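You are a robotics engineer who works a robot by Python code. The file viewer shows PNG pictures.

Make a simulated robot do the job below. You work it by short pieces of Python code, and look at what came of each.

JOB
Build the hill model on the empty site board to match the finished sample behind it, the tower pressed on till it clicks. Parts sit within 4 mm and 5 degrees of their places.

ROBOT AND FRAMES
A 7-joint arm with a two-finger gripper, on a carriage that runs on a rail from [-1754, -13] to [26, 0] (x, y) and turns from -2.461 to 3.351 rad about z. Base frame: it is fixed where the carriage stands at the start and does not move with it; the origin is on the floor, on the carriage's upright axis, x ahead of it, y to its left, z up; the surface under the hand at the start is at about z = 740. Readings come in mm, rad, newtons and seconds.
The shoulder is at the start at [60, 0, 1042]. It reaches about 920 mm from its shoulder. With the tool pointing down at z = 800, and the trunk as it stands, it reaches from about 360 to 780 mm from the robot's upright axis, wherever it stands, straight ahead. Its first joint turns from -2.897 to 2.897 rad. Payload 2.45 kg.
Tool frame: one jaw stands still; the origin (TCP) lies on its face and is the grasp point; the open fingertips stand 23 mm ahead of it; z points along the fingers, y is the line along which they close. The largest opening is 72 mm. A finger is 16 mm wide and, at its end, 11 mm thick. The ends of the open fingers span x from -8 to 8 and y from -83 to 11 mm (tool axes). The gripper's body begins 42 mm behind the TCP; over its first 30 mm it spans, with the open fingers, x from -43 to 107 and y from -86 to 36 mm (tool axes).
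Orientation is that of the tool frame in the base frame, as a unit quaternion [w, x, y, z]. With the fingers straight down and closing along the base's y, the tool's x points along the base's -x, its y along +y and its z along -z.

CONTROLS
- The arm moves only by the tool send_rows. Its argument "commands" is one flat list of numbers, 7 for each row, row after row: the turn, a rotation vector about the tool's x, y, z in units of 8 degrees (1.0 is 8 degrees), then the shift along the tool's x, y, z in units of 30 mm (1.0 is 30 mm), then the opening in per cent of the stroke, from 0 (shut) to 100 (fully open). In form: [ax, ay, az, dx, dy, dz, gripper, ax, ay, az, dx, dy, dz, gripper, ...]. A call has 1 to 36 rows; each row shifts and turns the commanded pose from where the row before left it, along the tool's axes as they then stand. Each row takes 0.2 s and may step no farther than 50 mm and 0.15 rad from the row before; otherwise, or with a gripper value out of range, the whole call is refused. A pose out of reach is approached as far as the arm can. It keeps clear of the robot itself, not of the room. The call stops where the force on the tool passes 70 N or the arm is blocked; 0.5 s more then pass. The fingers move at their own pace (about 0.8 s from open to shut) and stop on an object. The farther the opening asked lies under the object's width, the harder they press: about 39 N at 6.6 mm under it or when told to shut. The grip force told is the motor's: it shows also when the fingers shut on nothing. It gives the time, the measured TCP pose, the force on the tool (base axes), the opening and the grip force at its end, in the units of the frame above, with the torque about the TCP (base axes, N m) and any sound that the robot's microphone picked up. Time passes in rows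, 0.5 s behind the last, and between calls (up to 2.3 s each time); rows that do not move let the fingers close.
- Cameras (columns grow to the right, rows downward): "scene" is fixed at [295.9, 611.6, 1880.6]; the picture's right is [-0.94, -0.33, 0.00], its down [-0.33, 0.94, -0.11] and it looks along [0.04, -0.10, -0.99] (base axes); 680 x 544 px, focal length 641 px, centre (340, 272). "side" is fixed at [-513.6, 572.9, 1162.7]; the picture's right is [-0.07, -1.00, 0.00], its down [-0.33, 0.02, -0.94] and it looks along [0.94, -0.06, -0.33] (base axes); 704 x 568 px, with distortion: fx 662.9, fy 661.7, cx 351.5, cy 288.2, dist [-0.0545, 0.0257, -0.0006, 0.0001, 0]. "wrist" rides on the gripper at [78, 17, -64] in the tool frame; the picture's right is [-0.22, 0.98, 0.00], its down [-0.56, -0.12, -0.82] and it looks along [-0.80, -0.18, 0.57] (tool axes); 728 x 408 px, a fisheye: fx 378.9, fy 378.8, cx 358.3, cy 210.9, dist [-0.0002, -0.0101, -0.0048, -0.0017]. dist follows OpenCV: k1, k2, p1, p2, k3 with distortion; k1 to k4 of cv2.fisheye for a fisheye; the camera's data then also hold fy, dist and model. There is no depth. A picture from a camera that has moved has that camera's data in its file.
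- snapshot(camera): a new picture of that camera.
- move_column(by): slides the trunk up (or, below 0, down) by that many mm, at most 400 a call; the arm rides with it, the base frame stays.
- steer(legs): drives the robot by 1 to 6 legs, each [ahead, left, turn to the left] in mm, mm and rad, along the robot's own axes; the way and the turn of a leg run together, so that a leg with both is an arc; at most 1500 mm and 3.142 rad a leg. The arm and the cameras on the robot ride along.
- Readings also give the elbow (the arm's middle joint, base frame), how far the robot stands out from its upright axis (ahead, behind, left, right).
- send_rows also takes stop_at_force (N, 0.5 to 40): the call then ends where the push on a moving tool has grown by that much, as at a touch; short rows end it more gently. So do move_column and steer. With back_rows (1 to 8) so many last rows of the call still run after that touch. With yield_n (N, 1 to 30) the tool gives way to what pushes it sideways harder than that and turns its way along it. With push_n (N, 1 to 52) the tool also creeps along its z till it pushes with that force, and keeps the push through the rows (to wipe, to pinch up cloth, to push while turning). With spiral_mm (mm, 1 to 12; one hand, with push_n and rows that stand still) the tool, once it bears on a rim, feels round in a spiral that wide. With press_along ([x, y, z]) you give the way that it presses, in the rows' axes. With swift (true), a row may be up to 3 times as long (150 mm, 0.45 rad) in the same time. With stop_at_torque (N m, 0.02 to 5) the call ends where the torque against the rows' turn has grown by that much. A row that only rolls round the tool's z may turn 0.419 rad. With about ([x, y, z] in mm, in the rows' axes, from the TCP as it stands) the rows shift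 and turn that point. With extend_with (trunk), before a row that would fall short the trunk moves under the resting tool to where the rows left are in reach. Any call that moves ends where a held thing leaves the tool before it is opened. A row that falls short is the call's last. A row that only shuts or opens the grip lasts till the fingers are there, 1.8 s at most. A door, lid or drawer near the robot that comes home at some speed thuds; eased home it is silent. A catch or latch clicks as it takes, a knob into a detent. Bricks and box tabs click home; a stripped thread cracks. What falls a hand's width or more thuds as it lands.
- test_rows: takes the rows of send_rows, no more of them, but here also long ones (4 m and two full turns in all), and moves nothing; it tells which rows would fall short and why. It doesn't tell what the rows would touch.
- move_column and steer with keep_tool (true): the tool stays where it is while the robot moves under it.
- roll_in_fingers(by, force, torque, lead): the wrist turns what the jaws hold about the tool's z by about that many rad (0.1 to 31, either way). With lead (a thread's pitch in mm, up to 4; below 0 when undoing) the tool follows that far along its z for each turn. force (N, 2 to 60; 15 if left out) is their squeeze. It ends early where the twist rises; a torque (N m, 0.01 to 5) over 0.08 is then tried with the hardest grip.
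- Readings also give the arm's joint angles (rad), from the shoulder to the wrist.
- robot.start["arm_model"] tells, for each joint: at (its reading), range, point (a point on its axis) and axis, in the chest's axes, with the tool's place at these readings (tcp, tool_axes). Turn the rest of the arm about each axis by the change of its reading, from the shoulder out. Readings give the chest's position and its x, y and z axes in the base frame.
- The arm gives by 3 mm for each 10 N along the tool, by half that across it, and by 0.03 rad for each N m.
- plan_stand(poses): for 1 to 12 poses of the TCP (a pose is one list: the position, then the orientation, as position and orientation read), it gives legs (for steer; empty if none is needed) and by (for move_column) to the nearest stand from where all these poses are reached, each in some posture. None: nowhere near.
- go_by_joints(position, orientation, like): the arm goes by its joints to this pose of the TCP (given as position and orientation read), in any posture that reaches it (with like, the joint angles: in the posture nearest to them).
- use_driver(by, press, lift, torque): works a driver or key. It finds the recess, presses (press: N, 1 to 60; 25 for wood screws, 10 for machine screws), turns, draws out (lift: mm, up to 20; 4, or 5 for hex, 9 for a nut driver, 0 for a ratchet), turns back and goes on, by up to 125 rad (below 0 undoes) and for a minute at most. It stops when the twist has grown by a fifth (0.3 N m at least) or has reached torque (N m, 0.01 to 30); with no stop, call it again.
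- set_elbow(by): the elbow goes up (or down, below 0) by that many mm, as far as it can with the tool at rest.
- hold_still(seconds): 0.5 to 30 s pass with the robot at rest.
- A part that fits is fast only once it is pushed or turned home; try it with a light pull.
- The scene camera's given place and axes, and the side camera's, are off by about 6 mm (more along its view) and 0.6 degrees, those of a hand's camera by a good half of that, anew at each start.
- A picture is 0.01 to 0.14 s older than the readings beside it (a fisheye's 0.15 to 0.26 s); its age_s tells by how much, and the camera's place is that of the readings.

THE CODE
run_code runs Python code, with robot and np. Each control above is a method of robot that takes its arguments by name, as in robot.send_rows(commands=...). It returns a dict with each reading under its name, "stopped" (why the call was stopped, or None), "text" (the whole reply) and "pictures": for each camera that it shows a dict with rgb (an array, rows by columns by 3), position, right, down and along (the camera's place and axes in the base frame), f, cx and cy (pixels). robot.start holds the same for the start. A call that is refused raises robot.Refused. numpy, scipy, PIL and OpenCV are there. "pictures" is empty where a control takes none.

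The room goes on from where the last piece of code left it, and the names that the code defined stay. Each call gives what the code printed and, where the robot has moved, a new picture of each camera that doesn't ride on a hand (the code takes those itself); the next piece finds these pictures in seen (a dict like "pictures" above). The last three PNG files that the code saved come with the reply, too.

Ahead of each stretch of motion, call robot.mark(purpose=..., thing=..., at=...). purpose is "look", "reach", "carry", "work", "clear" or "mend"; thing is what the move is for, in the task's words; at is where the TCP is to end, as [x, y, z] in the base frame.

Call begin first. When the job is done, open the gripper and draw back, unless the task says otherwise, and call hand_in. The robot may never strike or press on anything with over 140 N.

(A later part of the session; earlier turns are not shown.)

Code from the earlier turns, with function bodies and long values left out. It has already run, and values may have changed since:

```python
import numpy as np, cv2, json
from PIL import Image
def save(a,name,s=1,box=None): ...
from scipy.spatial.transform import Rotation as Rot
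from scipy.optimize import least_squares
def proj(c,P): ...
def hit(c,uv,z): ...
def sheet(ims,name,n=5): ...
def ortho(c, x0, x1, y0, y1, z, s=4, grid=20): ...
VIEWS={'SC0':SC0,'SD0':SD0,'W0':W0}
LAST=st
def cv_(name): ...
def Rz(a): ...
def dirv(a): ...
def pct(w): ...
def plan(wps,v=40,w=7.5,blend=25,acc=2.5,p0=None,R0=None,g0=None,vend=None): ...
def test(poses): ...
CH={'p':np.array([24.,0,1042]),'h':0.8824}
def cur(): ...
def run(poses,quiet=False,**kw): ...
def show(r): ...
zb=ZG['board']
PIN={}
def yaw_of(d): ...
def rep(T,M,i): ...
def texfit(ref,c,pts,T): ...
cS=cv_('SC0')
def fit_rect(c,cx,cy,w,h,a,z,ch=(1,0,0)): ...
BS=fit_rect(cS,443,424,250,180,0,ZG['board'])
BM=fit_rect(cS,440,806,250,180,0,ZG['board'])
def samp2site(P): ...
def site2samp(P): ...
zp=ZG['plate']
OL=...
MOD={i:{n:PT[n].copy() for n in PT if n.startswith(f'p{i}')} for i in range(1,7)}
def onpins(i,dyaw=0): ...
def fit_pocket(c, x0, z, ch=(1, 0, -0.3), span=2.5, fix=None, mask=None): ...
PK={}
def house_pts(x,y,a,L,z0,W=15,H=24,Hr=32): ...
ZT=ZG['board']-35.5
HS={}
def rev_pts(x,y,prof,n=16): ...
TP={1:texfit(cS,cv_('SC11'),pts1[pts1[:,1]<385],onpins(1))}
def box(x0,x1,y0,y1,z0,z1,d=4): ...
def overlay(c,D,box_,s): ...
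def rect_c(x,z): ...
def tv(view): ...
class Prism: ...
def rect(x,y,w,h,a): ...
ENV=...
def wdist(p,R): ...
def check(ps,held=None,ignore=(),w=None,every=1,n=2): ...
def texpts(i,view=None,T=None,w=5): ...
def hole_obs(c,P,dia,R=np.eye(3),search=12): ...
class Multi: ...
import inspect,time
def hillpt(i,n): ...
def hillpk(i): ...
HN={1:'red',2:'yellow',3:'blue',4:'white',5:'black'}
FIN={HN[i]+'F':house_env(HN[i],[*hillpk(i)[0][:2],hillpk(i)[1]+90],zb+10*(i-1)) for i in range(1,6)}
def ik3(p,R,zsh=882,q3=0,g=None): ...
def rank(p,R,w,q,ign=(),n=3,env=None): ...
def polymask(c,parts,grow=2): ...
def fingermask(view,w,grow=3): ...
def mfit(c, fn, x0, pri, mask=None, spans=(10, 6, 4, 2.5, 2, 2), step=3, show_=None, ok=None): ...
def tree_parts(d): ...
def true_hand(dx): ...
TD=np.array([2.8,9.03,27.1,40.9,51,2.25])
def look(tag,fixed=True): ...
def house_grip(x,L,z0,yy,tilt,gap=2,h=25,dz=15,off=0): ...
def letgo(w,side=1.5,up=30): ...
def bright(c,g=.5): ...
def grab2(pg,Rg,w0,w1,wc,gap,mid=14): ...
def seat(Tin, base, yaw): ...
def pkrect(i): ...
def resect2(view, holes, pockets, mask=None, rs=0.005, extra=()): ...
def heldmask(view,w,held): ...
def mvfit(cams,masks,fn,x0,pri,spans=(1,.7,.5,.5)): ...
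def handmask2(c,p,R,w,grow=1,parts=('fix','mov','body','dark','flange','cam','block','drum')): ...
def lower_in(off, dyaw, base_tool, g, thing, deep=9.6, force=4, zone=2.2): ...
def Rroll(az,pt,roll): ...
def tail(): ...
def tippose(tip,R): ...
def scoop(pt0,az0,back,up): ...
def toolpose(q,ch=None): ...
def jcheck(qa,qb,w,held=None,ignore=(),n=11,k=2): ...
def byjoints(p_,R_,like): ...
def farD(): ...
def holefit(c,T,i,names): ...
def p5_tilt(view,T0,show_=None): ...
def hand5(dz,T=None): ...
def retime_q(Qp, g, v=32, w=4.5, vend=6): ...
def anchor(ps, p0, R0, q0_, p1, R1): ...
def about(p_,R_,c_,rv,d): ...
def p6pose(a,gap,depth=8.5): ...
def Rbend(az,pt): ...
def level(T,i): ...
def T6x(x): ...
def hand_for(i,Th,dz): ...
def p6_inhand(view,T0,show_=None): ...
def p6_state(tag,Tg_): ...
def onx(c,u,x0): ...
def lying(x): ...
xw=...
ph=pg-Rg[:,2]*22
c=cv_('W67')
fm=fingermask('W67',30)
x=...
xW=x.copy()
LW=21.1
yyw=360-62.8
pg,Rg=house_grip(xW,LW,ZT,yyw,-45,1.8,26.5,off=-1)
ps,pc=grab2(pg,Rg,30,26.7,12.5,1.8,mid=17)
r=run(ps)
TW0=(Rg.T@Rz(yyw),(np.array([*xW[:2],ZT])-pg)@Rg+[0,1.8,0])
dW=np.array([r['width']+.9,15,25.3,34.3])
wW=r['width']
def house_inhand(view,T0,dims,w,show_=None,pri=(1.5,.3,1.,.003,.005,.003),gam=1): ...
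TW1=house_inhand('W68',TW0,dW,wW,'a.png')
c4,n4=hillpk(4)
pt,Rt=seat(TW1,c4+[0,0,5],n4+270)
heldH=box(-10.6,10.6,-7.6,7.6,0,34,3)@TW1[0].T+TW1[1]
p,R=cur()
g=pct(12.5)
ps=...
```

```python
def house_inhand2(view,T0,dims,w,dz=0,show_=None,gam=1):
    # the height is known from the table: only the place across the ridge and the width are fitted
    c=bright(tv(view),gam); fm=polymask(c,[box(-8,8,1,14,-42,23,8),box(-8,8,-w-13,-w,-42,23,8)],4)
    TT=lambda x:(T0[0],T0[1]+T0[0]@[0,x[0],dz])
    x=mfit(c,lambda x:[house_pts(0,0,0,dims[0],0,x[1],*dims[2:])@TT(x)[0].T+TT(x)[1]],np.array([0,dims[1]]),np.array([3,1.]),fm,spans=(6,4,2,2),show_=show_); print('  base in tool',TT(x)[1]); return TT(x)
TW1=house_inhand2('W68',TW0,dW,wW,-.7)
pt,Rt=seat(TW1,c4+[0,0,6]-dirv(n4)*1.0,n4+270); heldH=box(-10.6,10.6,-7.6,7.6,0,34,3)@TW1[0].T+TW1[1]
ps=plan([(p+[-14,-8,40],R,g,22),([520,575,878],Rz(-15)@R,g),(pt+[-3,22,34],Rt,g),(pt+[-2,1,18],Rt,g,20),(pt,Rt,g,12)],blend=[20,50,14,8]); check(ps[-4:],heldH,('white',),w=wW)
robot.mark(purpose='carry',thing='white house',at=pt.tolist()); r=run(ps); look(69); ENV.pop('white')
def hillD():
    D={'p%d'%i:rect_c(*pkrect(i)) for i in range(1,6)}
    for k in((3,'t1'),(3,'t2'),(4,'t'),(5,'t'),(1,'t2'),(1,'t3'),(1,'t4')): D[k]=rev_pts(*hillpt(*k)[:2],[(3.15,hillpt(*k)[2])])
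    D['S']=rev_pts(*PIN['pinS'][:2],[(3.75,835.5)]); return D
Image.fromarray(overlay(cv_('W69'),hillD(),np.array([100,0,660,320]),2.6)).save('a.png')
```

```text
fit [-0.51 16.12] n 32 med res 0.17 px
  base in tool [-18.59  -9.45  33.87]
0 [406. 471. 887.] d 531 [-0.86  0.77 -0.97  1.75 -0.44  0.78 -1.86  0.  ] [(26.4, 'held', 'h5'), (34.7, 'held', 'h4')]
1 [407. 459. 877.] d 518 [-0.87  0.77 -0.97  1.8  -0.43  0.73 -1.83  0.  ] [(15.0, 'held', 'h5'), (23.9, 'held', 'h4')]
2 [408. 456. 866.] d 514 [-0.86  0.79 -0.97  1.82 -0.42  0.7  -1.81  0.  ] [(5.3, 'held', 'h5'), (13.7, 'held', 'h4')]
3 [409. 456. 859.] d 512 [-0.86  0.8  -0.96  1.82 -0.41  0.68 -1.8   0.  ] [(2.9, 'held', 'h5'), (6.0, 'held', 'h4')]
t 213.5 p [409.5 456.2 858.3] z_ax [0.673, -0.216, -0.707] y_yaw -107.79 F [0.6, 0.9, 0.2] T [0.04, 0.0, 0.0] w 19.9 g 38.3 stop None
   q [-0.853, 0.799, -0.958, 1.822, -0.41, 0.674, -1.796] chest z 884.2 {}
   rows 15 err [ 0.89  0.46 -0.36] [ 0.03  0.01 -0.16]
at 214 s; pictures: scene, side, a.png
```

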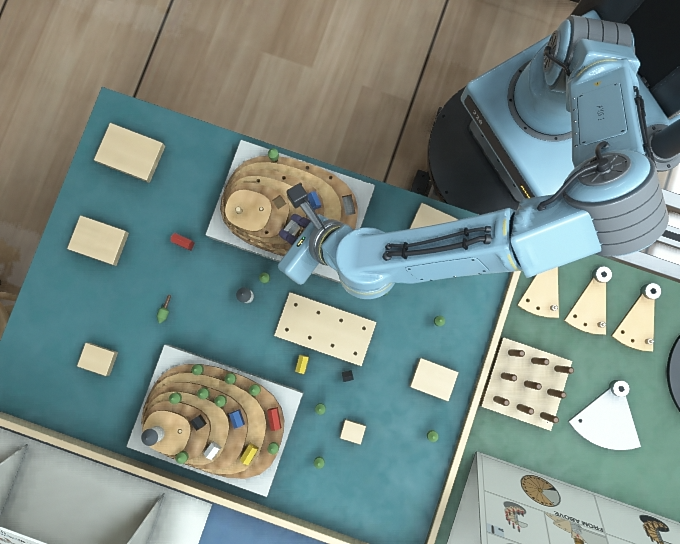

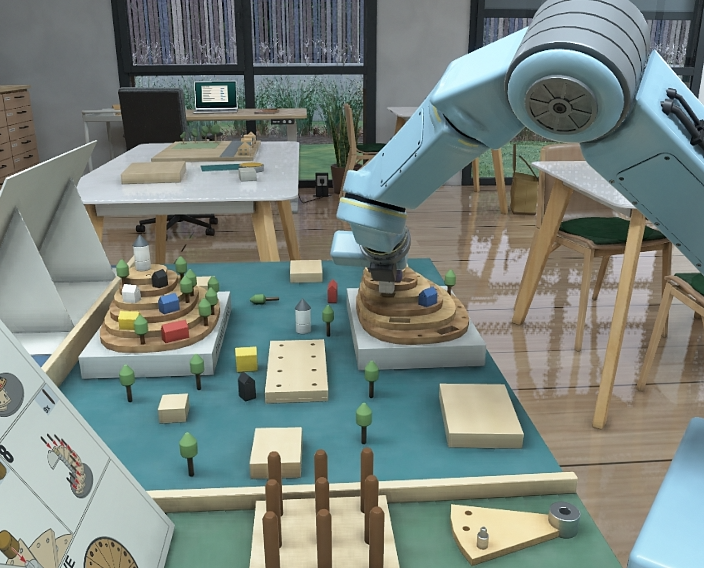

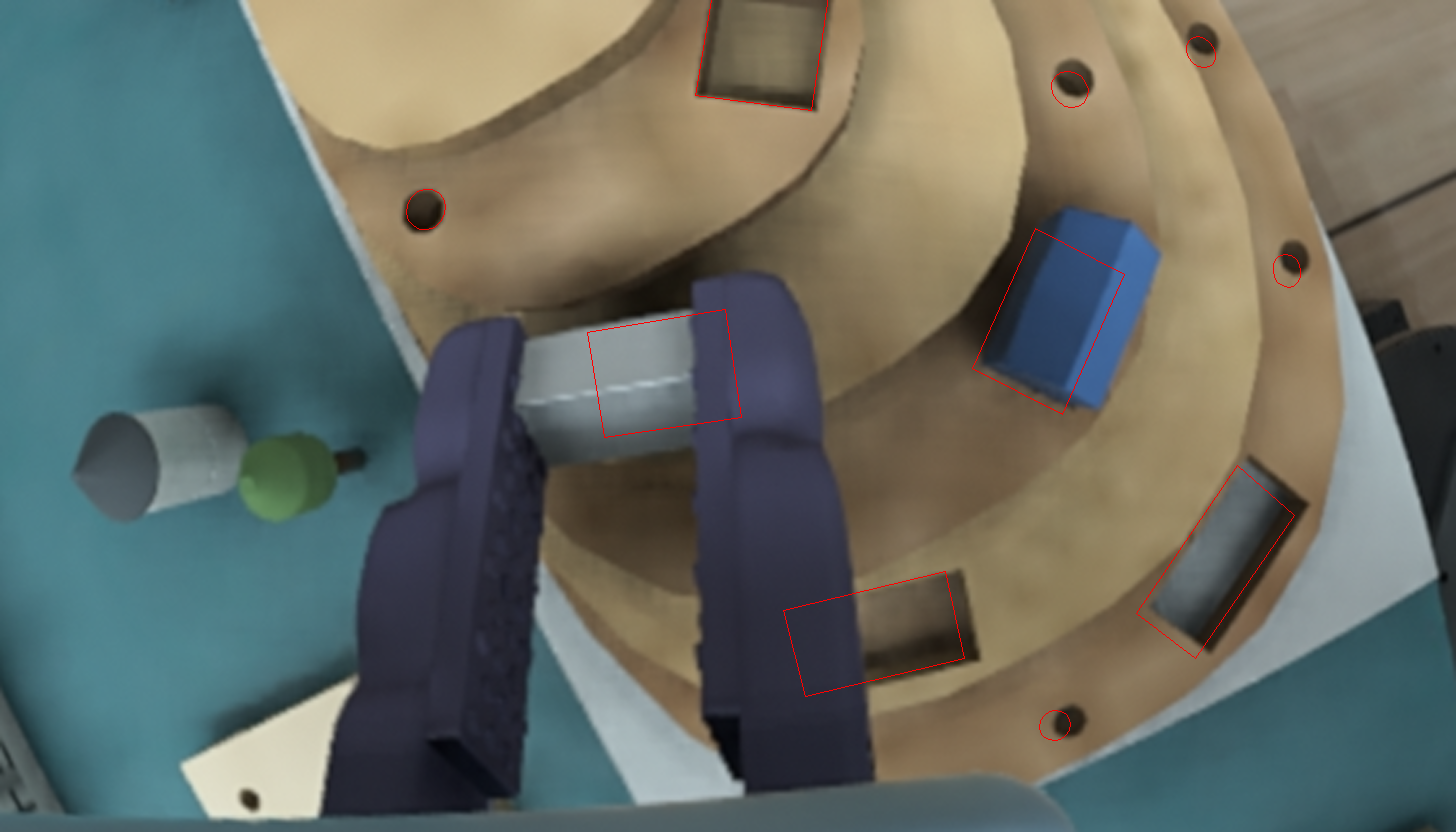

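```python
T4=texfit(cS,cv_('SC40'),texpts(4),onpins(4)); rep(T4,MOD[4],4); TP[4]=T4; c4,n4=hillpk(4); print(c4,n4)
for v in('SC40','SC60'):
    for i in (4,5,2,1):
        if v=='SC40' and i==5: continue
        x0,z0=pkrect(i); print(v,i,(fit_pocket(cv_(v),x0,z0,span=2.5,fix=True)-x0)[[0,1,4]])
mk_=heldmask('W69',wW,heldH)
dx,c2=resect2('W69',[(3,'t1'),(5,'t'),(1,'t2'),(1,'t3'),(1,'t4')],[1,2,5],mk_,rs=.012); ph_,Rh_=true_hand(dx)
TW2=house_inhand2('W69',TW1,dW,wW); off=ph_+Rh_@TW2[1]-c4; dy=(n4+270-yaw_of(Rh_@TW2[0][:,0])+180)%360-180; print('off',off,off@Rz(n4),'dyaw',dy,'up',Rh_@TW2[0][:,2])
Hw=(house_pts(0,0,0,dW[0],0,*dW[1:])@TW2[0].T+TW2[1])@Rh_.T+ph_; ims=[]
for v in('SD69','SC69'):
    cc=cv_(v); u=proj(cc,c4+[0,0,15])[0].astype(int); ims.append(overlay(cc,{'h':Hw,'p':rect_c(*pkrect(4))},np.array([u[0]-22,u[1]-22,u[0]+22,u[1]+22]),14))
sheet(ims,'a.png',2)
```

```text
tex [ 0.38  0.1  -0.2 ] corr 0.88
[0.   0.   1.06] [array([  0.35,  -0.08, 815.53]), array([  0.52,   0.14, 815.56])]
[423.18 461.46 815.56] -17.840102857367725
SC40 4 [-0.23 -0.08 -0.11]
SC40 2 [-0.41  0.32 -0.88]
SC40 1 [-0.64 -0.31 -0.07]
SC60 4 [-0.06 -1.26  0.87]
SC60 5 [ 0.06 -0.44 -0.48]
SC60 2 [ 0.04 -2.03  0.13]
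SC60 1 [ 1.1  -2.55  1.08]
  hand off [ 1.09  1.6  -2.59] [-0.22  0.44 -1.25] holes [0.1, 0.1, 0.2, 0.8, 0.3, -0.0, -0.1, 0.2, 0.4, 0.1] rims 50 med 0.60
  fit [-0.03 16.23] n 32 med res 0.20 px
  base in tool [-18.62  -9.45  33.85]
off [-0.24  1.34  3.17] [-0.64  1.2   3.17] dyaw 1.0950567373915874 up [0.01 0.   1.  ]
at 214 s; pictures: a.png
```

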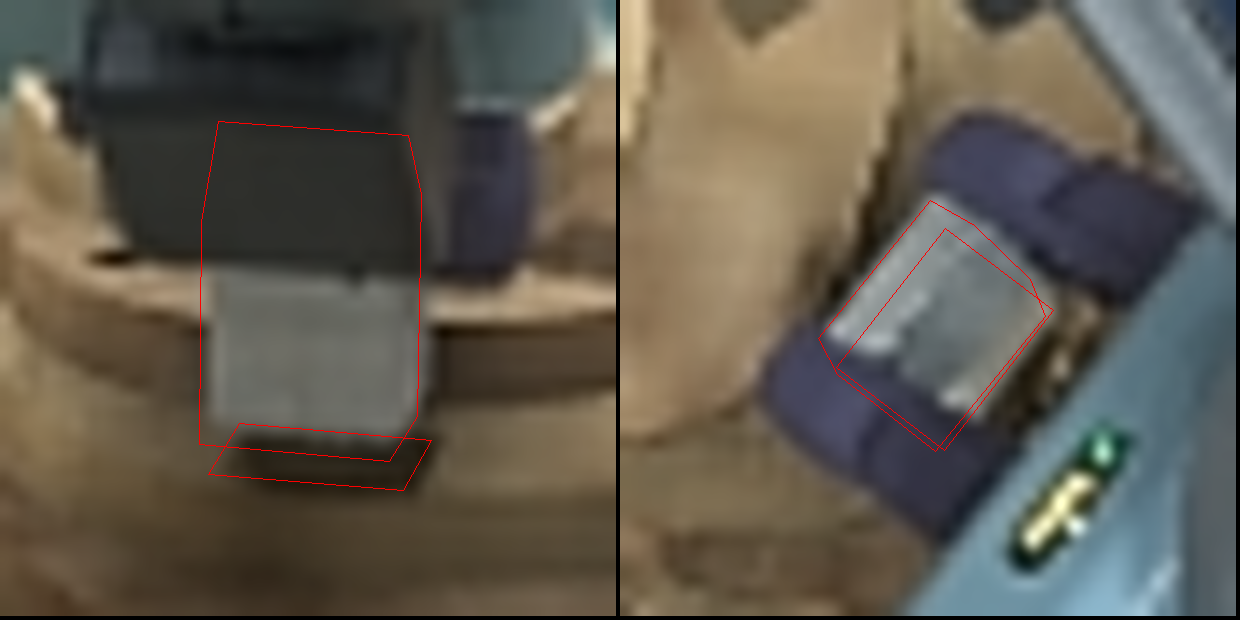

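```python
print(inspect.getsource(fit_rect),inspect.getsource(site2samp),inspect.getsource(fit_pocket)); print(BS,BM)
for v in ('SC40','SC60'): print(v,fit_rect(cv_(v),*BS,zb), fit_rect(cv_(v),*BM,zb))
def feats(v,i,T):
    c=cv_(v); A_=[];B_=[]
    for n in MOD[i]:
        if n[2]=='t' and not(i==1 and n=='p1t1'):
            P=T[0]@MOD[i][n]+T[1]; u=hole_obs(c,P,6.3,search=2.5); A_.append(MOD[i][n]); B_.append(hit(c,u,P[2])[0]); print('   ',n,(B_[-1]-P)[:2],end='')
    print()
for v in('SC40','SC60'):
    print(v)
    for i in(1,3,4,5): 
        if not(v=='SC40' and i==5): feats(v,i,TP[i])
print({i:(yaw_of(TP[i][0][:,0])-yaw_of(onpins(i)[0][:,0])).round(2) for i in TP})
sheet([ortho(cv_(v),305,585,320,525,800,s=2.6) for v in('SC40','SC60')],'a.png',2)
```

```text
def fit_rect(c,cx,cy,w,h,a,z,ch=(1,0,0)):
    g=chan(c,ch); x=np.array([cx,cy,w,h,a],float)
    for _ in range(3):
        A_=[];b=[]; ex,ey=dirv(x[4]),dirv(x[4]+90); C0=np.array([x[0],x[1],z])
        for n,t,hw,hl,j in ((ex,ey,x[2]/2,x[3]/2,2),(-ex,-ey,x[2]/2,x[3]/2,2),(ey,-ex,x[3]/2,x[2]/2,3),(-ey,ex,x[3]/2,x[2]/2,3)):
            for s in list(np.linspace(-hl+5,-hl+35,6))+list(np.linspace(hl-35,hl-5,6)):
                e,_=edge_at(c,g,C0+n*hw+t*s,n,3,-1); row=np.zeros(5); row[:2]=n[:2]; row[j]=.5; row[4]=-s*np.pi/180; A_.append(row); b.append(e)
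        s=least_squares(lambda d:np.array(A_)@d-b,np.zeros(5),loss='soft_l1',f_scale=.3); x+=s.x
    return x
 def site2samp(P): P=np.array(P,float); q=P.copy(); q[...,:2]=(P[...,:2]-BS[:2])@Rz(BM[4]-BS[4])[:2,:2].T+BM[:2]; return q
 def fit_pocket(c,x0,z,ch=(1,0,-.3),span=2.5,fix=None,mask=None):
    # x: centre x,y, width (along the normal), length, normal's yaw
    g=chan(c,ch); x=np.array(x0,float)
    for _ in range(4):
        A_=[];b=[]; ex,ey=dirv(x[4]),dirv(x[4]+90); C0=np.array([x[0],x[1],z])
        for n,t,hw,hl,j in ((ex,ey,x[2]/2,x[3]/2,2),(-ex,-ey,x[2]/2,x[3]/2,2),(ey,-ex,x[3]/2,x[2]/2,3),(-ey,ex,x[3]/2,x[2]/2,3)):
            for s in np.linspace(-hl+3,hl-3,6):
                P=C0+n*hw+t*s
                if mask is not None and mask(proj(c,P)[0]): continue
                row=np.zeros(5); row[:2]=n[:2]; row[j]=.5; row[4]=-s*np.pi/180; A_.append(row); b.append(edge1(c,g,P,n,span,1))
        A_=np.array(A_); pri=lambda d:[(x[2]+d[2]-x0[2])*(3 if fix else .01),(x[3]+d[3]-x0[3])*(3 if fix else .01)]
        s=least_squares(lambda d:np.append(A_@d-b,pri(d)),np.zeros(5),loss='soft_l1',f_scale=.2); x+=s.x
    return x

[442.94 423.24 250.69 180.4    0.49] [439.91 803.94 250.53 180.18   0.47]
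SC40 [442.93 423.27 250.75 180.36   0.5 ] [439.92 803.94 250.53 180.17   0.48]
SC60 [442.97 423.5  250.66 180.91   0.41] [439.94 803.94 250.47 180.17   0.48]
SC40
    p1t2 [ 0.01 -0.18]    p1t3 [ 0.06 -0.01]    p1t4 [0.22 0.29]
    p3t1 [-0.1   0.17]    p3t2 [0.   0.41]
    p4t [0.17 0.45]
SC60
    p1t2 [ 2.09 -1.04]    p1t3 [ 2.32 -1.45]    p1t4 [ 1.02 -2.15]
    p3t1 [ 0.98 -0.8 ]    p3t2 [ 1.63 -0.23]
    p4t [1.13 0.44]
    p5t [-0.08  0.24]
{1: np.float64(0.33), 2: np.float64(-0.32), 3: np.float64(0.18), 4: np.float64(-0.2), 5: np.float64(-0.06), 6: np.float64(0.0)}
at 214 s; pictures: a.png
```

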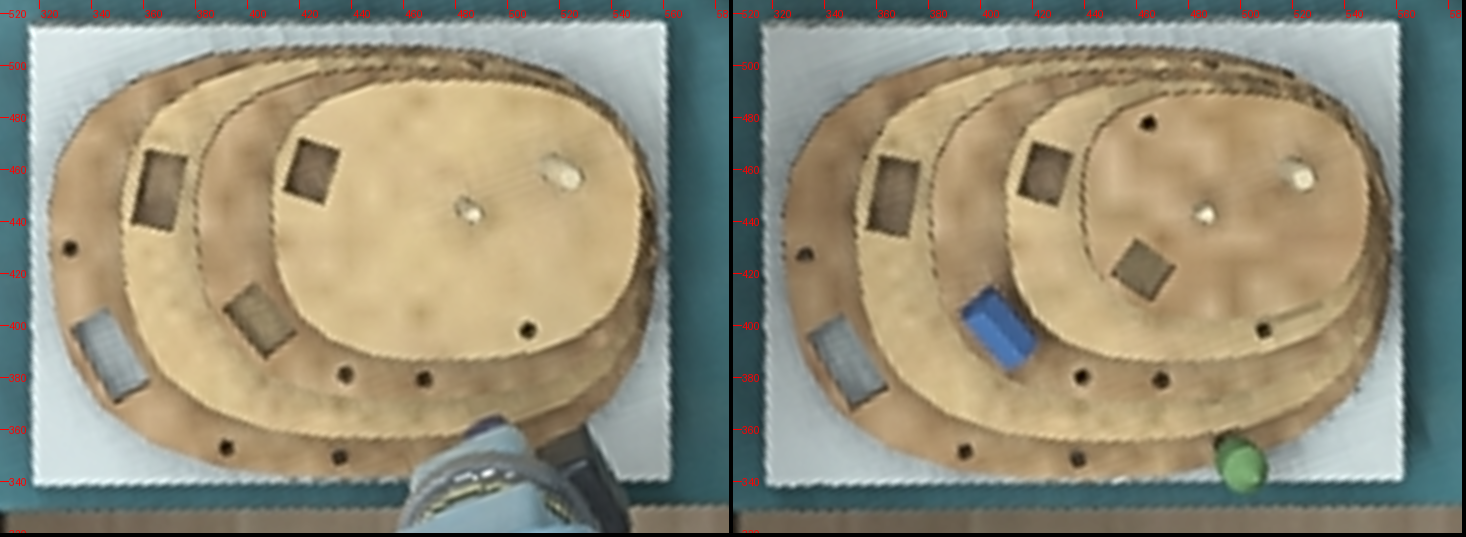

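```python
def band(i,T,c,w=None):
    O=OL[i]; X,Y=np.meshgrid(np.arange(O[:,0].min(),O[:,0].max(),1.),np.arange(O[:,1].min(),O[:,1].max(),1.)); P=np.stack([X.ravel(),Y.ravel(),np.full(X.size,zp)],1); return P
def refit_plate(i,views,skip=()):
    # pose of a plate on the hill from its holes and its pocket, held near the pins
    A_=[];B_=[]; T=TP[i]
    for v in views:
        c=cv_(v)
        for n in MOD[i]:
            if n[2]=='t' and n not in skip: P=T[0]@MOD[i][n]+T[1]; A_.append(MOD[i][n][:2]); B_.append(hit(c,hole_obs(c,P,6.3,search=2.5),P[2])[0,:2]-[0,.2])
        if i<6 and 'pk%d'%i not in skip: x0,z0=pkrect(i); A_+=[PK[i][:2]]*2; B_+=[fit_pocket(c,x0,z0,span=3,fix=True)[:2]-[-.4,0]]*2
    A_,B_=np.array(A_),np.array(B_); T0=onpins(i); m=(PIN['pinL']+PIN['pinS'])/2; m3=np.append(m,0)
    TT=lambda x:(Rz(x[2])@T0[0],Rz(x[2])@(T0[1]-m3)+m3+[x[0],x[1],0])
    s=least_squares(lambda x:np.concatenate([((A_@TT(x)[0][:2,:2].T+TT(x)[1][:2]-B_)/.3).ravel(),x[:2]/.5]),np.zeros(3),loss='soft_l1'); print(i,'shift, turn from nominal',s.x.round(2),'res',np.abs(s.fun[:-2]).max().round(1)*.3); return TT(s.x)
for i,sk in((1,('p1t1',)),(2,()),(3,('pk3',)),(4,()),(5,())): TP[i]=refit_plate(i,['SC60'],sk); TP[i]=refit_plate(i,['SC60'],sk)
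GOAL={}
sc,sd=cv_('SC60'),cv_('SD58')
HLt={'red':33.5,'yellow':28.6,'blue':24.7,'white':20.8,'black':17.5}
for i in range(1,6):
    T0=onpins(i); c0=T0[0]@[*PK[i][:2],zp]+T0[1]; n0=PK[i][4]+yaw_of(T0[0][:,0]); s0=site2samp(c0)
    x=mvfit([sc,sd],[None,None],lambda x:[house_pts(*x,HLt[HN[i]],zb+10*(i-1)+10,15.5,15.3,24.3)],np.array([*s0[:2],n0+90]),np.array([2,2,3.]))
    gl=samp2site(np.array([*x[:2],0.]))[:2]; GOAL[HN[i]]=gl; print(HN[i],'sample - nominal',gl-c0[:2],round(x[2]-n0-90,1),' pocket now - sample',hillpk(i)[0][:2]-gl)
    for n in MOD[i]:
        if n[2]=='t':
            c0=T0[0]@MOD[i][n]+T0[1]; s0=site2samp(c0); x=mvfit([sc,sd],[None,None],lambda x:[tree_parts(TD)[1]+[x[0],x[1],zb+10*(i-1)]],s0[:2],np.array([2,2.])); gl=samp2site(np.array([*x,0.]))[:2]; GOAL[n]=gl; print('   ',n,'sample - nominal',gl-c0[:2],' hole now - sample',hillpt(i,n[2:])[:2]-gl)
```

```text
1 shift, turn from nominal [ 0.68 -0.28  1.28] res 0.36
1 shift, turn from nominal [ 0.68 -0.28  1.28] res 0.36
2 shift, turn from nominal [0.23 0.01 0.43] res 0.03
2 shift, turn from nominal [0.23 0.01 0.43] res 0.03
3 shift, turn from nominal [0.09 0.13 1.39] res 0.36
3 shift, turn from nominal [0.1  0.13 1.39] res 0.36
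4 shift, turn from nominal [0.74 0.05 0.76] res 0.12
4 shift, turn from nominal [0.74 0.05 0.76] res 0.12
5 shift, turn from nominal [0.88 0.25 0.47] res 0.39
5 shift, turn from nominal [0.88 0.25 0.47] res 0.39
  mv [346.14 766.67 120.73] [(49, 0.27), (67, 0.27)]
red sample - nominal [ 1.49 -0.36] 0.3  pocket now - sample [ 0.77 -3.24]
  mv [491.15 731.21] [(34, 0.22), (55, 0.25)]
    p1t1 sample - nominal [1.35 0.04]  hole now - sample [ 1.67 -0.38]
  mv [435.44 726.56] [(34, 0.35), (58, 0.29)]
    p1t2 sample - nominal [ 1.81 -0.42]  hole now - sample [ 1.32 -1.17]
  mv [391.11 730.63] [(34, 0.31), (58, 0.23)]
    p1t3 sample - nominal [ 1.57 -0.11]  hole now - sample [ 1.49 -2.47]
  mv [330.21 808.27] [(34, 0.24), (58, 0.31)]
    p1t4 sample - nominal [ 1.22 -0.35]  hole now - sample [ 0.11 -3.61]
  mv [364.43 831.12  78.77] [(46, 0.18), (61, 0.28)]
yellow sample - nominal [0.21 0.63] -0.8  pocket now - sample [ 0.06 -1.59]
  mv [402.02 784.15 128.89] [(40, 0.27), (55, 0.26)]
blue sample - nominal [1.01 0.27] -0.8  pocket now - sample [ 0.37 -2.38]
  mv [435.39 763.27] [(34, 0.33), (58, 0.35)]
    p3t1 sample - nominal [1.71 0.35]  hole now - sample [ 0.17 -1.67]
  mv [465.16 761.81] [(34, 0.35), (58, 0.33)]
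    p3t2 sample - nominal [1.52 1.12]  hole now - sample [ 0.41 -1.7 ]
  mv [420.4  841.71  72.43] [(40, 0.26), (51, 0.46)]
white sample - nominal [ 0.69 -0.17] 0.1  pocket now - sample [-0.03 -0.76]
  mv [502.72 781.67] [(34, 0.2), (56, 0.2)]
    p4t sample - nominal [1.17 0.67]  hole now - sample [ 0.29 -0.52]
  mv [455.66 806.39 144.69] [(36, 0.31), (44, 0.36)]
black sample - nominal [0.84 0.19] 0.1  pocket now - sample [ 0.29 -0.27]
  mv [458.36 861.61] [(36, 0.22), (58, 0.28)]
    p5t sample - nominal [1.31 0.75]  hole now - sample [-0.64 -0.82]
at 214 s; pictures: none, as the robot has not moved
```

```python
c4,n4=hillpk(4)
dx,c2=resect2('W69',[(3,'t1'),(5,'t'),(1,'t2'),(1,'t3'),(1,'t4')],[1,2,5],mk_,rs=.012); ph_,Rh_=true_hand(dx)
off=ph_+Rh_@TW2[1]-c4; dy=(n4+270-yaw_of(Rh_@TW2[0][:,0])+180)%360-180; print('off',off,off@Rz(n4),'dyaw',dy,'up',Rh_@TW2[0][:,2])
Hw=(house_pts(0,0,0,dW[0],0,*dW[1:])@TW2[0].T+TW2[1])@Rh_.T+ph_; ims=[]
for v in('SD69','SC69'):
    cc=cv_(v); u=proj(cc,c4+[0,0,15])[0].astype(int); ims.append(overlay(cc,{'h':Hw,'p':rect_c(*pkrect(4))},np.array([u[0]-22,u[1]-22,u[0]+22,u[1]+22]),14))
sheet(ims,'a.png',2)
```

```text
hand off [ 0.86  0.26 -2.42] [-0.23  0.08 -0.26] holes [0.4, 0.5, 0.1, 0.4, 0.2, 0.0, -0.1, 0.0, 0.5, 0.1] rims 50 med 0.55
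off [-0.54  1.43  3.43] [-0.93  1.21  3.43] dyaw 1.067276780232305 up [0. 0. 1.]
at 214 s; pictures: a.png
```

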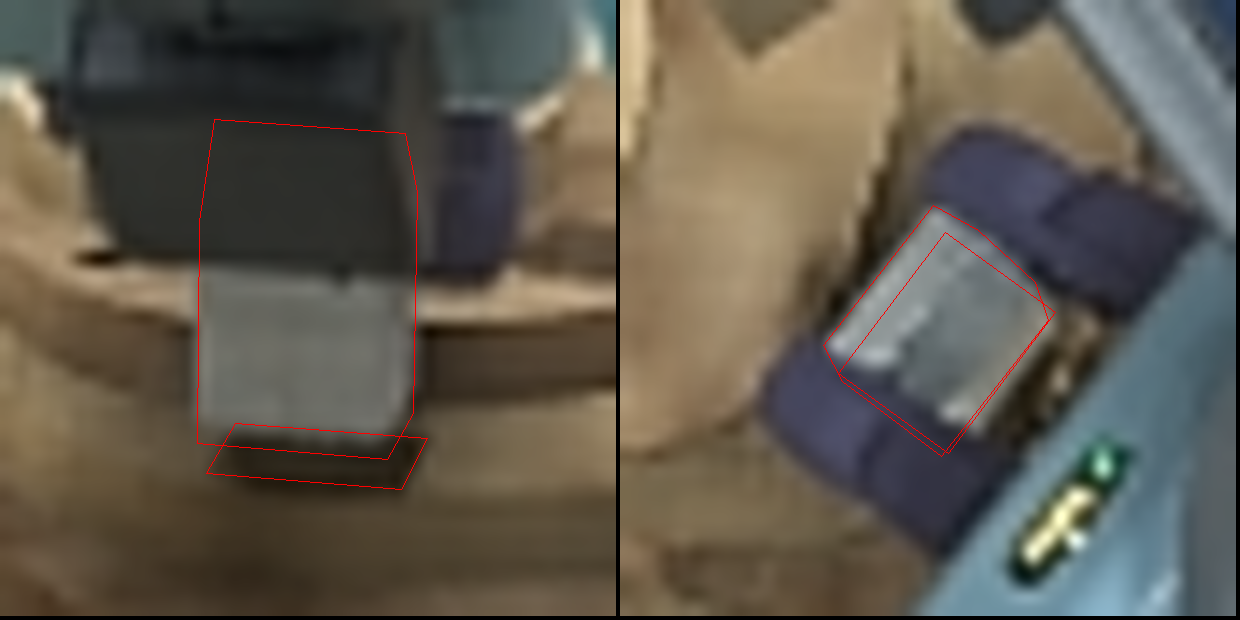

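```python
import inspect
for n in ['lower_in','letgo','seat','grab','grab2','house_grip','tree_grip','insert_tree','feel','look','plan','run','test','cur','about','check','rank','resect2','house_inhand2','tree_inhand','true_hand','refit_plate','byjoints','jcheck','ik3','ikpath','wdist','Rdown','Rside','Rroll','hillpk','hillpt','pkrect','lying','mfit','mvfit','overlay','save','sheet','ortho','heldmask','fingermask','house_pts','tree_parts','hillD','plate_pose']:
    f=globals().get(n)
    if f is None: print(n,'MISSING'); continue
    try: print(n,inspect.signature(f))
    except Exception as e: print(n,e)
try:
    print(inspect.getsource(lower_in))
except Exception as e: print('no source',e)
print(cur())
print(list(ENV.keys())); print(list(FIN.keys())); print(GOAL)
```

```text
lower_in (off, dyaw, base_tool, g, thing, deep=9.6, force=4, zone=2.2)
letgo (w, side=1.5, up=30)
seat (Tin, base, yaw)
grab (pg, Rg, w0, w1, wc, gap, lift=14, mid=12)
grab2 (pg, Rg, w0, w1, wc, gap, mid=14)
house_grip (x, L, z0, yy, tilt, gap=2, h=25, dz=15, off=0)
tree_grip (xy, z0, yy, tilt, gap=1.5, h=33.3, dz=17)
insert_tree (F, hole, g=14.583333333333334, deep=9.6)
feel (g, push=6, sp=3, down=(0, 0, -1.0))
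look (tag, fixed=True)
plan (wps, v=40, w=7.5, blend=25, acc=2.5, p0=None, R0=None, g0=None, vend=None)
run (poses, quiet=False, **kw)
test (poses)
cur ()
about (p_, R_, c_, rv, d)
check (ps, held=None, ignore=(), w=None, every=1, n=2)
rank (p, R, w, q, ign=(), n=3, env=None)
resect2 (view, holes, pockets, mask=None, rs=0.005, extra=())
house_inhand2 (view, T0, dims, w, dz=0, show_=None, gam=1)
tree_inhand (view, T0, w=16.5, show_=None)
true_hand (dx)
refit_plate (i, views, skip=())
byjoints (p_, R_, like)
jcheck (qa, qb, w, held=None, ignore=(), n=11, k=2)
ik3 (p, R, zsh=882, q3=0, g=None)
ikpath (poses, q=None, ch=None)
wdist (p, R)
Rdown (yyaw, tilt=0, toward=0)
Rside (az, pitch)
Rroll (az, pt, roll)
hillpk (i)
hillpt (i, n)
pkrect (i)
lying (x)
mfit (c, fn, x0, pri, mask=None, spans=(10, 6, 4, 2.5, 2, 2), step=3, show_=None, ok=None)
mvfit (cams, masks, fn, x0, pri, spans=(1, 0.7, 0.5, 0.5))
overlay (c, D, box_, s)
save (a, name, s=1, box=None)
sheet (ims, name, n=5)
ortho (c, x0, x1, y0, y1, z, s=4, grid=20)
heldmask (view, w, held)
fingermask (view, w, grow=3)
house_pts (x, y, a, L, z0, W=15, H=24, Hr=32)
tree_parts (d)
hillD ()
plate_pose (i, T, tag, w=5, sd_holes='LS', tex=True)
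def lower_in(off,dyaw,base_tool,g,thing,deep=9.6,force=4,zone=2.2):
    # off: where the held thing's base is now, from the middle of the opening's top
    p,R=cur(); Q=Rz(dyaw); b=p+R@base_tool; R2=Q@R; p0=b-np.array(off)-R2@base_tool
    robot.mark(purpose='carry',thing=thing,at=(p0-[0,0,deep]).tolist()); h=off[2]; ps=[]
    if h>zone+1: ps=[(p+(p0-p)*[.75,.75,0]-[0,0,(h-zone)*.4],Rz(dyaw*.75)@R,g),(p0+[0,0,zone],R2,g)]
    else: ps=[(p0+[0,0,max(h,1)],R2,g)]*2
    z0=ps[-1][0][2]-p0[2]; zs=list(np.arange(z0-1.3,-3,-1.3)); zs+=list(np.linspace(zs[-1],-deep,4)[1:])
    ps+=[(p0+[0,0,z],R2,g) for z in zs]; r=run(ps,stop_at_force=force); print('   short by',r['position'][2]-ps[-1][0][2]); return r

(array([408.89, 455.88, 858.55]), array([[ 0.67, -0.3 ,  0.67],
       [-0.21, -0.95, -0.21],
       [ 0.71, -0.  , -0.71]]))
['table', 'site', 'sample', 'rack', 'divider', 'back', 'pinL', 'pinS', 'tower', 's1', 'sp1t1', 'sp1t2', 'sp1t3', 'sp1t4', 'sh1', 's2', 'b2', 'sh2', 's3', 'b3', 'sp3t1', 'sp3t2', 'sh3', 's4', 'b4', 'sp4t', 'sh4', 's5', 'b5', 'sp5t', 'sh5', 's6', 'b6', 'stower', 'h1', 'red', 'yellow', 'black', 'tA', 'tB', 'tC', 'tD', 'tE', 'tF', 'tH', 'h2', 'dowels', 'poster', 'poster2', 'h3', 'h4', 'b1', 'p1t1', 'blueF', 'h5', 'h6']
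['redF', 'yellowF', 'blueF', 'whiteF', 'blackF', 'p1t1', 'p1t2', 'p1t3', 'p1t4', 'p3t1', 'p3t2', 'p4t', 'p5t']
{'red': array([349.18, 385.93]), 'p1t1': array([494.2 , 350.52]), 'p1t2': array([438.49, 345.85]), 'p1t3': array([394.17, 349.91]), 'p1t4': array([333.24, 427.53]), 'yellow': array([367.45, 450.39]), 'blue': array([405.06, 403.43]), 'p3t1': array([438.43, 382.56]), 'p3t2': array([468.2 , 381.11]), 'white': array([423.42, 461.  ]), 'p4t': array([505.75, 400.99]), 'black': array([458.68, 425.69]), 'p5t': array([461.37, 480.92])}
at 214 s; pictures: none, as the robot has not moved
```

```python
r=lower_in([-.5,1.3,4.3],1.0,TW2[1],pct(12.5),'white house')
r=look(70); show(r)
p,R=cur(); b=p+R@TW2[1]; print('base',b,'pocket',hillpk(4))
save(bright(VIEWS['W70'],.7)['rgb'],'a.png',1.6)
u=proj(cv_('SD70'),b)[0].astype(int); save(VIEWS['SD70']['rgb'],'b.png',6,[u[0]-70,u[1]-60,u[0]+70,u[1]+40])
```

```text
t 216.2 p [408.7 453.8 844.2] z_ax [0.68, -0.202, -0.705] y_yaw -106.83 F [0.0, 0.2, -0.1] T [0.0, 0.02, -0.04] w 19.9 g 38.2 stop None
   q [-0.852, 0.822, -0.953, 1.847, -0.401, 0.613, -1.759] chest z 884.2 {}
   rows 9 err [-0.79 -0.55 -0.45] [ 0.21 -0.23 -0.15]
   short by -0.44794672488546894
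t 216.7 p [408.7 453.8 844.3] z_ax [0.681, -0.202, -0.704] y_yaw -106.82 F [0.5, -0.1, 0.0] T [-0.04, -0.05, 0.0] w 19.9 g 38.4 stop None
   q [-0.852, 0.822, -0.953, 1.847, -0.401, 0.613, -1.759] chest z 884.2 {'mean force': [0.24, -0.12, 0.03]}
base [422.36 460.2  807.45] pocket (array([423.39, 460.24, 815.56]), np.float64(-16.881546714932078))
at 217 s; pictures: scene, side, a.png, b.png
```

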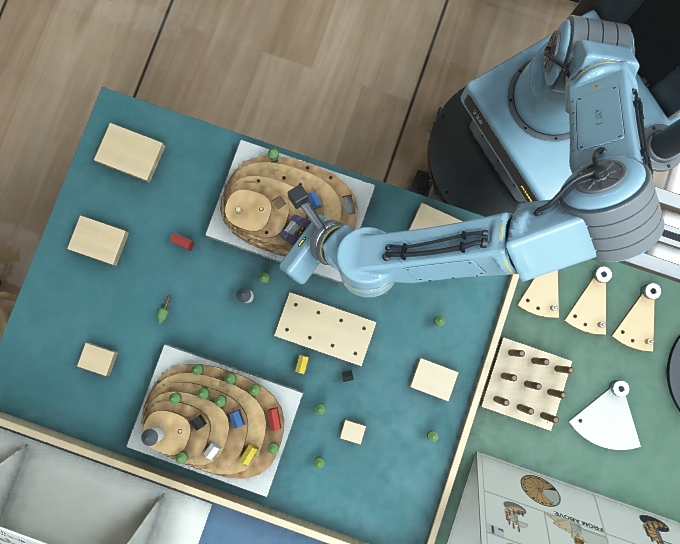

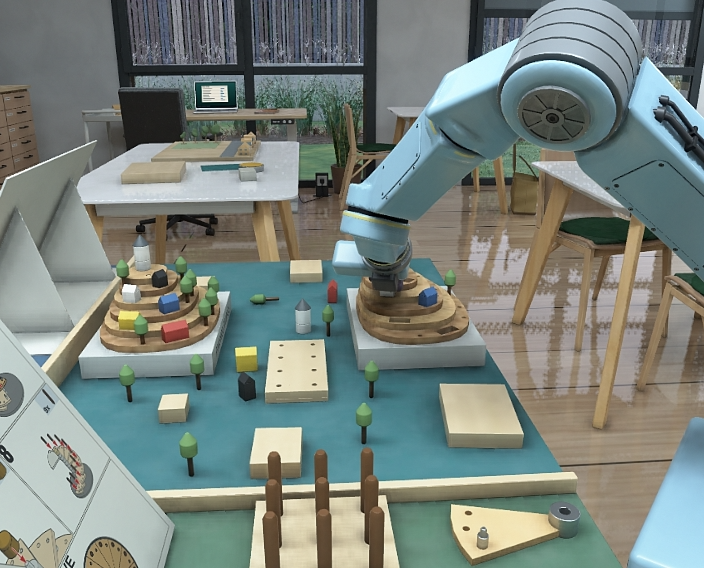

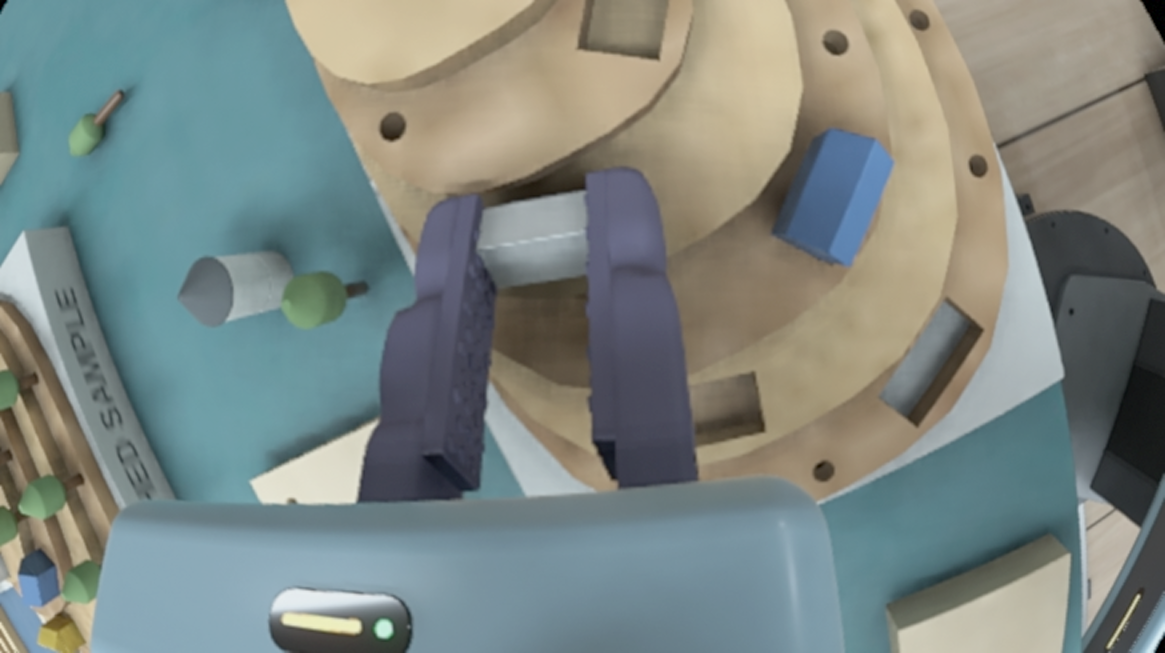

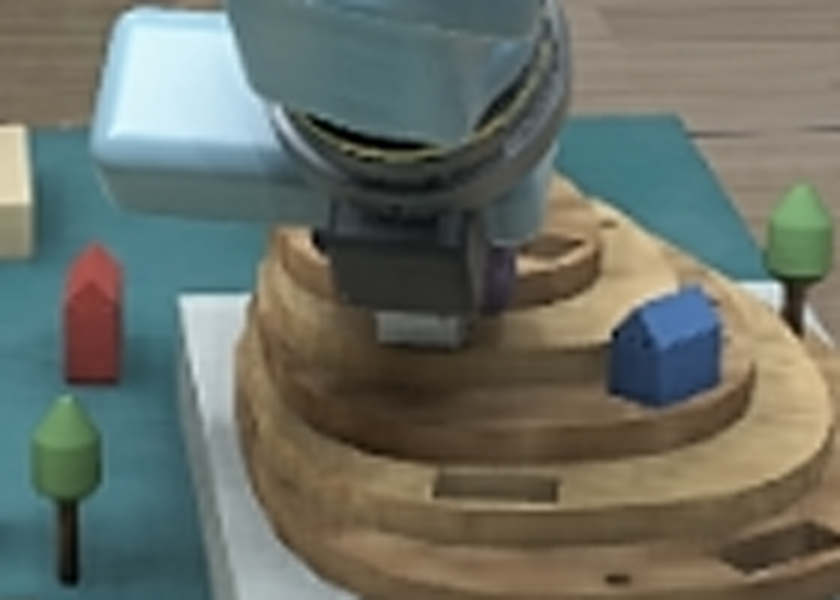

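```python
ENV['whiteF']=FIN['whiteF']
print(hillpk(1),PK[1])
c=cv_('SC70'); 
x=HS['red']; 
xr=mvfit([cv_('SC70'),cv_('SD70')],[None,None],lambda x:[house_pts(x[0],x[1],x[2],33.5,ZT,15.5,25.3,34.3)],x[:3],np.array([2,2,4.]))
q=np.array(LAST['joint angles'])
for tilt in (0,8,15,22):
    pg,Rg=house_grip(HS['red'],33.5,ZT,175.2,tilt)
    qq,e=ik3(pg,Rg,884,-.4)
    print(tilt,pg.round(),wdist(pg,Rg).round(),qq.round(2),e,rank(pg,Rg,44,qq,('red',)))
    # at the pocket
    Rp=Rz(hillpk(1)[1]+90-175.2)@Rg; pp=hillpk(1)[0]-[0,0,10]+Rz(hillpk(1)[1]+90-175.2)@(pg-[*HS['red'][:2],ZT])
    qq,e=ik3(pp,Rp,884,-.4); print('   ',pp.round(),yaw_of(Rp[:,1]),qq.round(2),e,rank(pp,Rp,40,qq,('red',)))
```

```text
(array([349.94, 382.7 , 785.53]), np.float64(31.691334448634233)) [ 77.39 351.36  16.39  34.22  24.62]
  mv [606.27 537.45  -4.89] [(50, 0.1), (48, 0.1)]
0 [589. 539. 780.] 726.0 [ 0.04  1.25 -0.4   0.52 -0.13  1.69 -1.36] 1.3299927180141024e-05 [(13.2, 'cam', 'h6'), (14.9, 'cam', 'h5'), (16.7, 'fix', 'site')]
    [341. 398. 816.] 121.69133444863424 [-0.33  0.5  -0.4   2.01  0.09  0.8  -0.14] 5.708692611907874e-05 [(7.0, 'fix', 'h1'), (7.0, 'mov', 'h1'), (7.2, 'fix', 'h2')]
8 [589. 537. 780.] 706.0 [ 0.02  1.14 -0.4   0.78  0.1   1.41 -1.36] 4.135716607244298e-06 [(7.3, 'cam', 'h5'), (9.8, 'cam', 'h4'), (12.1, 'cam', 'h6')]
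    [339. 397. 815.] 121.69133444863424 [-0.36  0.46 -0.4   2.09  0.12  0.58 -0.04] 1.191651314769525e-05 [(5.9, 'fix', 'h1'), (5.9, 'mov', 'h1'), (6.2, 'fix', 'h2')]
15 [589. 535. 780.] 689.0 [ 0.02  1.08 -0.4   0.93  0.29  1.24 -1.42] 2.676697966554194e-05 [(1.2, 'cam', 'h4'), (7.0, 'cam', 'h5'), (7.4, 'cam', 'h3')]
    [337. 396. 815.] 121.69133444863424 [-0.38  0.43 -0.4   2.17  0.12  0.39  0.08] 1.448454333424086e-07 [(5.2, 'fix', 'h1'), (5.2, 'mov', 'h1'), (5.5, 'fix', 'h2')]
22 [588. 533. 779.] 672.0 [ 0.03  1.04 -0.4   1.05  0.49  1.11 -1.53] 7.765100832292164e-07 [(-3.9, 'cam', 'h3'), (0.9, 'cam', 'h4'), (4.6, 'cam', 'h2')]
    [336. 395. 814.] 121.69133444863424 [-0.41  0.41 -0.4   2.24  0.01  0.19  0.3 ] 7.523207119286033e-07 [(4.6, 'fix', 'h1'), (4.6, 'mov', 'h1'), (4.9, 'fix', 'h2')]
at 217 s; pictures: none, as the robot has not moved
```

```python
HS['red'][:3]=xr
pg,Rg=house_grip(HS['red'],33.5,ZT,175.1,4)
p,R=cur(); rel,p1=letgo(27)
Rm=Rot.from_rotvec(.55*Rot.from_matrix(Rg@R.T).as_rotvec()).as_matrix()@R
wps=[(p1+[-6,2,34],R,pct(27),18),(np.array([500,505,893.]),Rm,pct(36),40),(pg+[0,0,70],Rg,pct(43),35),(pg+[0,0,24],Rg,pct(43),20)]
ps=plan(wps,p0=p1,R0=R,g0=pct(27),blend=[14,40,25])
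check(rel+ps,ignore=('whiteF',),n=3); print(test(rel+ps))
```

```text
0 [409. 454. 845.] d 506 [-0.85  0.82 -0.95  1.85 -0.4   0.62 -1.77  0.  ] [(5.7, 'mov', 'h5'), (7.1, 'fix', 'h4'), (7.1, 'mov', 'h4')]
1 [409. 453. 845.] d 505 [-0.85  0.82 -0.95  1.85 -0.4   0.62 -1.77  0.  ] [(6.2, 'mov', 'h5'), (7.1, 'fix', 'h4'), (7.1, 'mov', 'h4')]
2 [407. 453. 857.] d 507 [-0.86  0.79 -0.96  1.84 -0.42  0.65 -1.78  0.  ] [(16.0, 'mov', 'h5'), (19.0, 'fix', 'h4'), (19.1, 'fix', 'h5')]
3 [405. 455. 872.] d 511 [-0.88  0.77 -0.97  1.83 -0.43  0.69 -1.81  0.  ] [(29.7, 'mov', 'h5'), (31.9, 'fix', 'h5'), (34.6, 'fix', 'blueF')]
4 [409. 458. 879.] d 521 [-0.85  0.76 -0.96  1.79 -0.42  0.75 -1.83  0.  ] [(35.1, 'mov', 'h5'), (35.4, 'fix', 'h5'), (41.5, 'fix', 'h4')]
5 [422. 465. 881.] d 542 [-0.78  0.76 -0.92  1.71 -0.37  0.84 -1.84  0.  ] [(33.4, 'fix', 'h5'), (35.6, 'mov', 'h5'), (36.8, 'mov', 'h6')]
6 [437. 472. 884.] d 564 [-0.7   0.78 -0.88  1.61 -0.32  0.94 -1.85  0.  ] [(32.1, 'fix', 'h6'), (33.6, 'mov', 'h6'), (33.8, 'fix', 'h5')]
7 [451. 480. 886.] d 586 [-0.63  0.79 -0.85  1.52 -0.27  1.04 -1.86  0.  ] [(28.4, 'fix', 'h6'), (35.3, 'fix', 'h5'), (35.3, 'mov', 'h6')]
8 [465. 487. 888.] d 607 [-0.56  0.82 -0.83  1.42 -0.22  1.14 -1.86  0.  ] [(27.5, 'fix', 'h6'), (36.9, 'fix', 'h5'), (37.3, 'fix', 'pinL')]
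9 [480. 495. 890.] d 627 [-0.49  0.85 -0.81  1.32 -0.18  1.25 -1.85  0.  ] [(29.1, 'fix', 'h6'), (32.4, 'fix', 'pinL'), (38.8, 'fix', 'h5')]
10 [495. 502. 891.] d 646 [-0.42  0.88 -0.79  1.21 -0.14  1.35 -1.83  0.  ] [(30.1, 'fix', 'pinL'), (31.4, 'fix', 'h6'), (40.3, 'fix', 'h5')]
11 [510. 508. 888.] d 662 [-0.35  0.92 -0.78  1.11 -0.1   1.44 -1.8   0.  ] [(29.4, 'fix', 'pinL'), (30.8, 'fix', 'h6'), (39.5, 'fix', 'h5')]
12 [525. 514. 881.] d 677 [-0.29  0.96 -0.76  1.02 -0.05  1.52 -1.76  0.  ] [(27.2, 'fix', 'h6'), (34.1, 'fix', 'pinL'), (35.3, 'fix', 'h5')]
13 [541. 520. 873.] d 691 [-0.22  1.01 -0.74  0.91 -0.01  1.59 -1.71  0.  ] [(30.7, 'fix', 'h6'), (35.2, 'fix', 'h5'), (41.6, 'fix', 'h4')]
14 [557. 526. 865.] d 704 [-0.15  1.06 -0.73  0.8   0.04  1.67 -1.65  0.  ] [(41.6, 'fix', 'h6'), (42.8, 'fix', 'h5')]
15 [574. 532. 857.] d 716 [-0.08  1.12 -0.71  0.67  0.08  1.74 -1.58  0.  ] []
16 [585. 537. 847.] d 723 [-0.03  1.17 -0.7   0.57  0.12  1.78 -1.51  0.  ] []
17 [588. 538. 833.] d 723 [-0.02  1.19 -0.69  0.57  0.15  1.76 -1.48  0.  ] [(34.5, 'fix', 'red'), (35.2, 'mov', 'red'), (37.8, 'fix', 'site')]
18 [589. 538. 814.] d 720 [-0.03  1.2  -0.69  0.61  0.18  1.7  -1.47  0.  ] [(15.7, 'fix', 'red'), (17.6, 'mov', 'red'), (22.7, 'fix', 'site')]
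19 [589. 538. 804.] d 719 [-0.03  1.21 -0.68  0.63  0.19  1.67 -1.47  0.  ] [(6.0, 'fix', 'red'), (10.3, 'mov', 'red'), (18.0, 'fix', 'site')]
every row is in reach
at 217 s; pictures: scene, side
```

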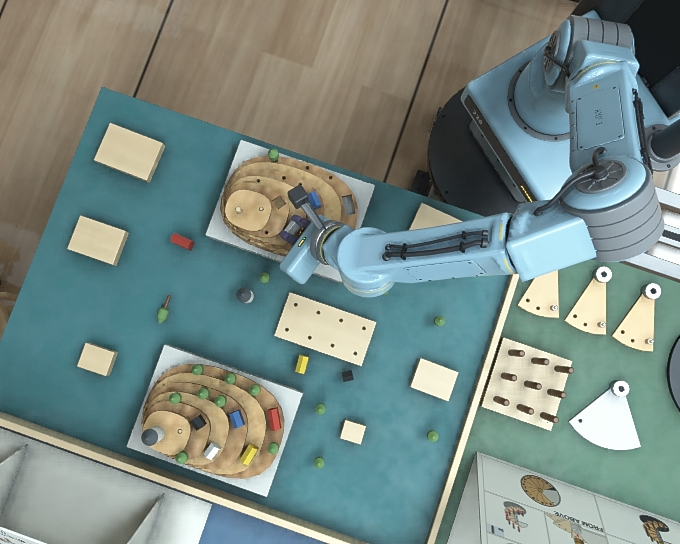

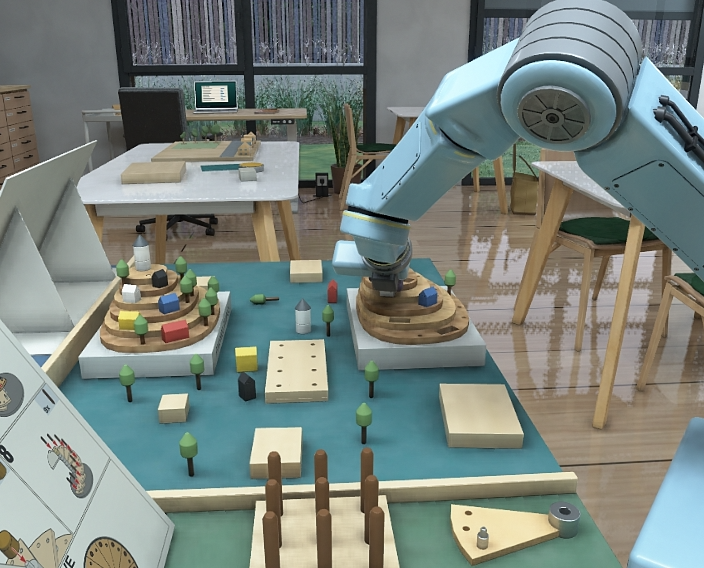

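```python
robot.mark(purpose='clear',thing='white house',at=p1.tolist()); r=run(rel,quiet=True)
robot.mark(purpose='reach',thing='red house',at=pg.tolist()); r=run(ps)
look(71)
c=cv_('W71'); m=fingermask('W71',43)
x=mfit(c,lambda x:[house_pts(x[0],x[1],x[2],x[3],ZT,15.5,25.3,34.3)],np.array([*HS['red'][:3],33.5]),np.array([3,3,4.,.5]),m,spans=(8,5,3,2),show_='b.png'); xw=x
save(VIEWS['W71']['rgb'],'a.png',1.5)
```

```text
t 221.5 p [588.7 538.4 803.3] z_ax [0.007, 0.069, -0.998] y_yaw 175.13 F [-0.4, -0.4, -0.1] T [0.02, -0.01, 0.05] w 42.6 g 0.0 stop None
   q [-0.021, 1.208, -0.641, 0.616, 0.157, 1.658, -1.449] chest z 884.4 {}
   rows 18 err [ 0.1   0.49 -0.71] [-0.03 -0.07  0.03]
  fit [605.27 537.28  -4.14  34.47] n 107 med res 0.23 px
at 222 s; pictures: scene, side, b.png, a.png
```

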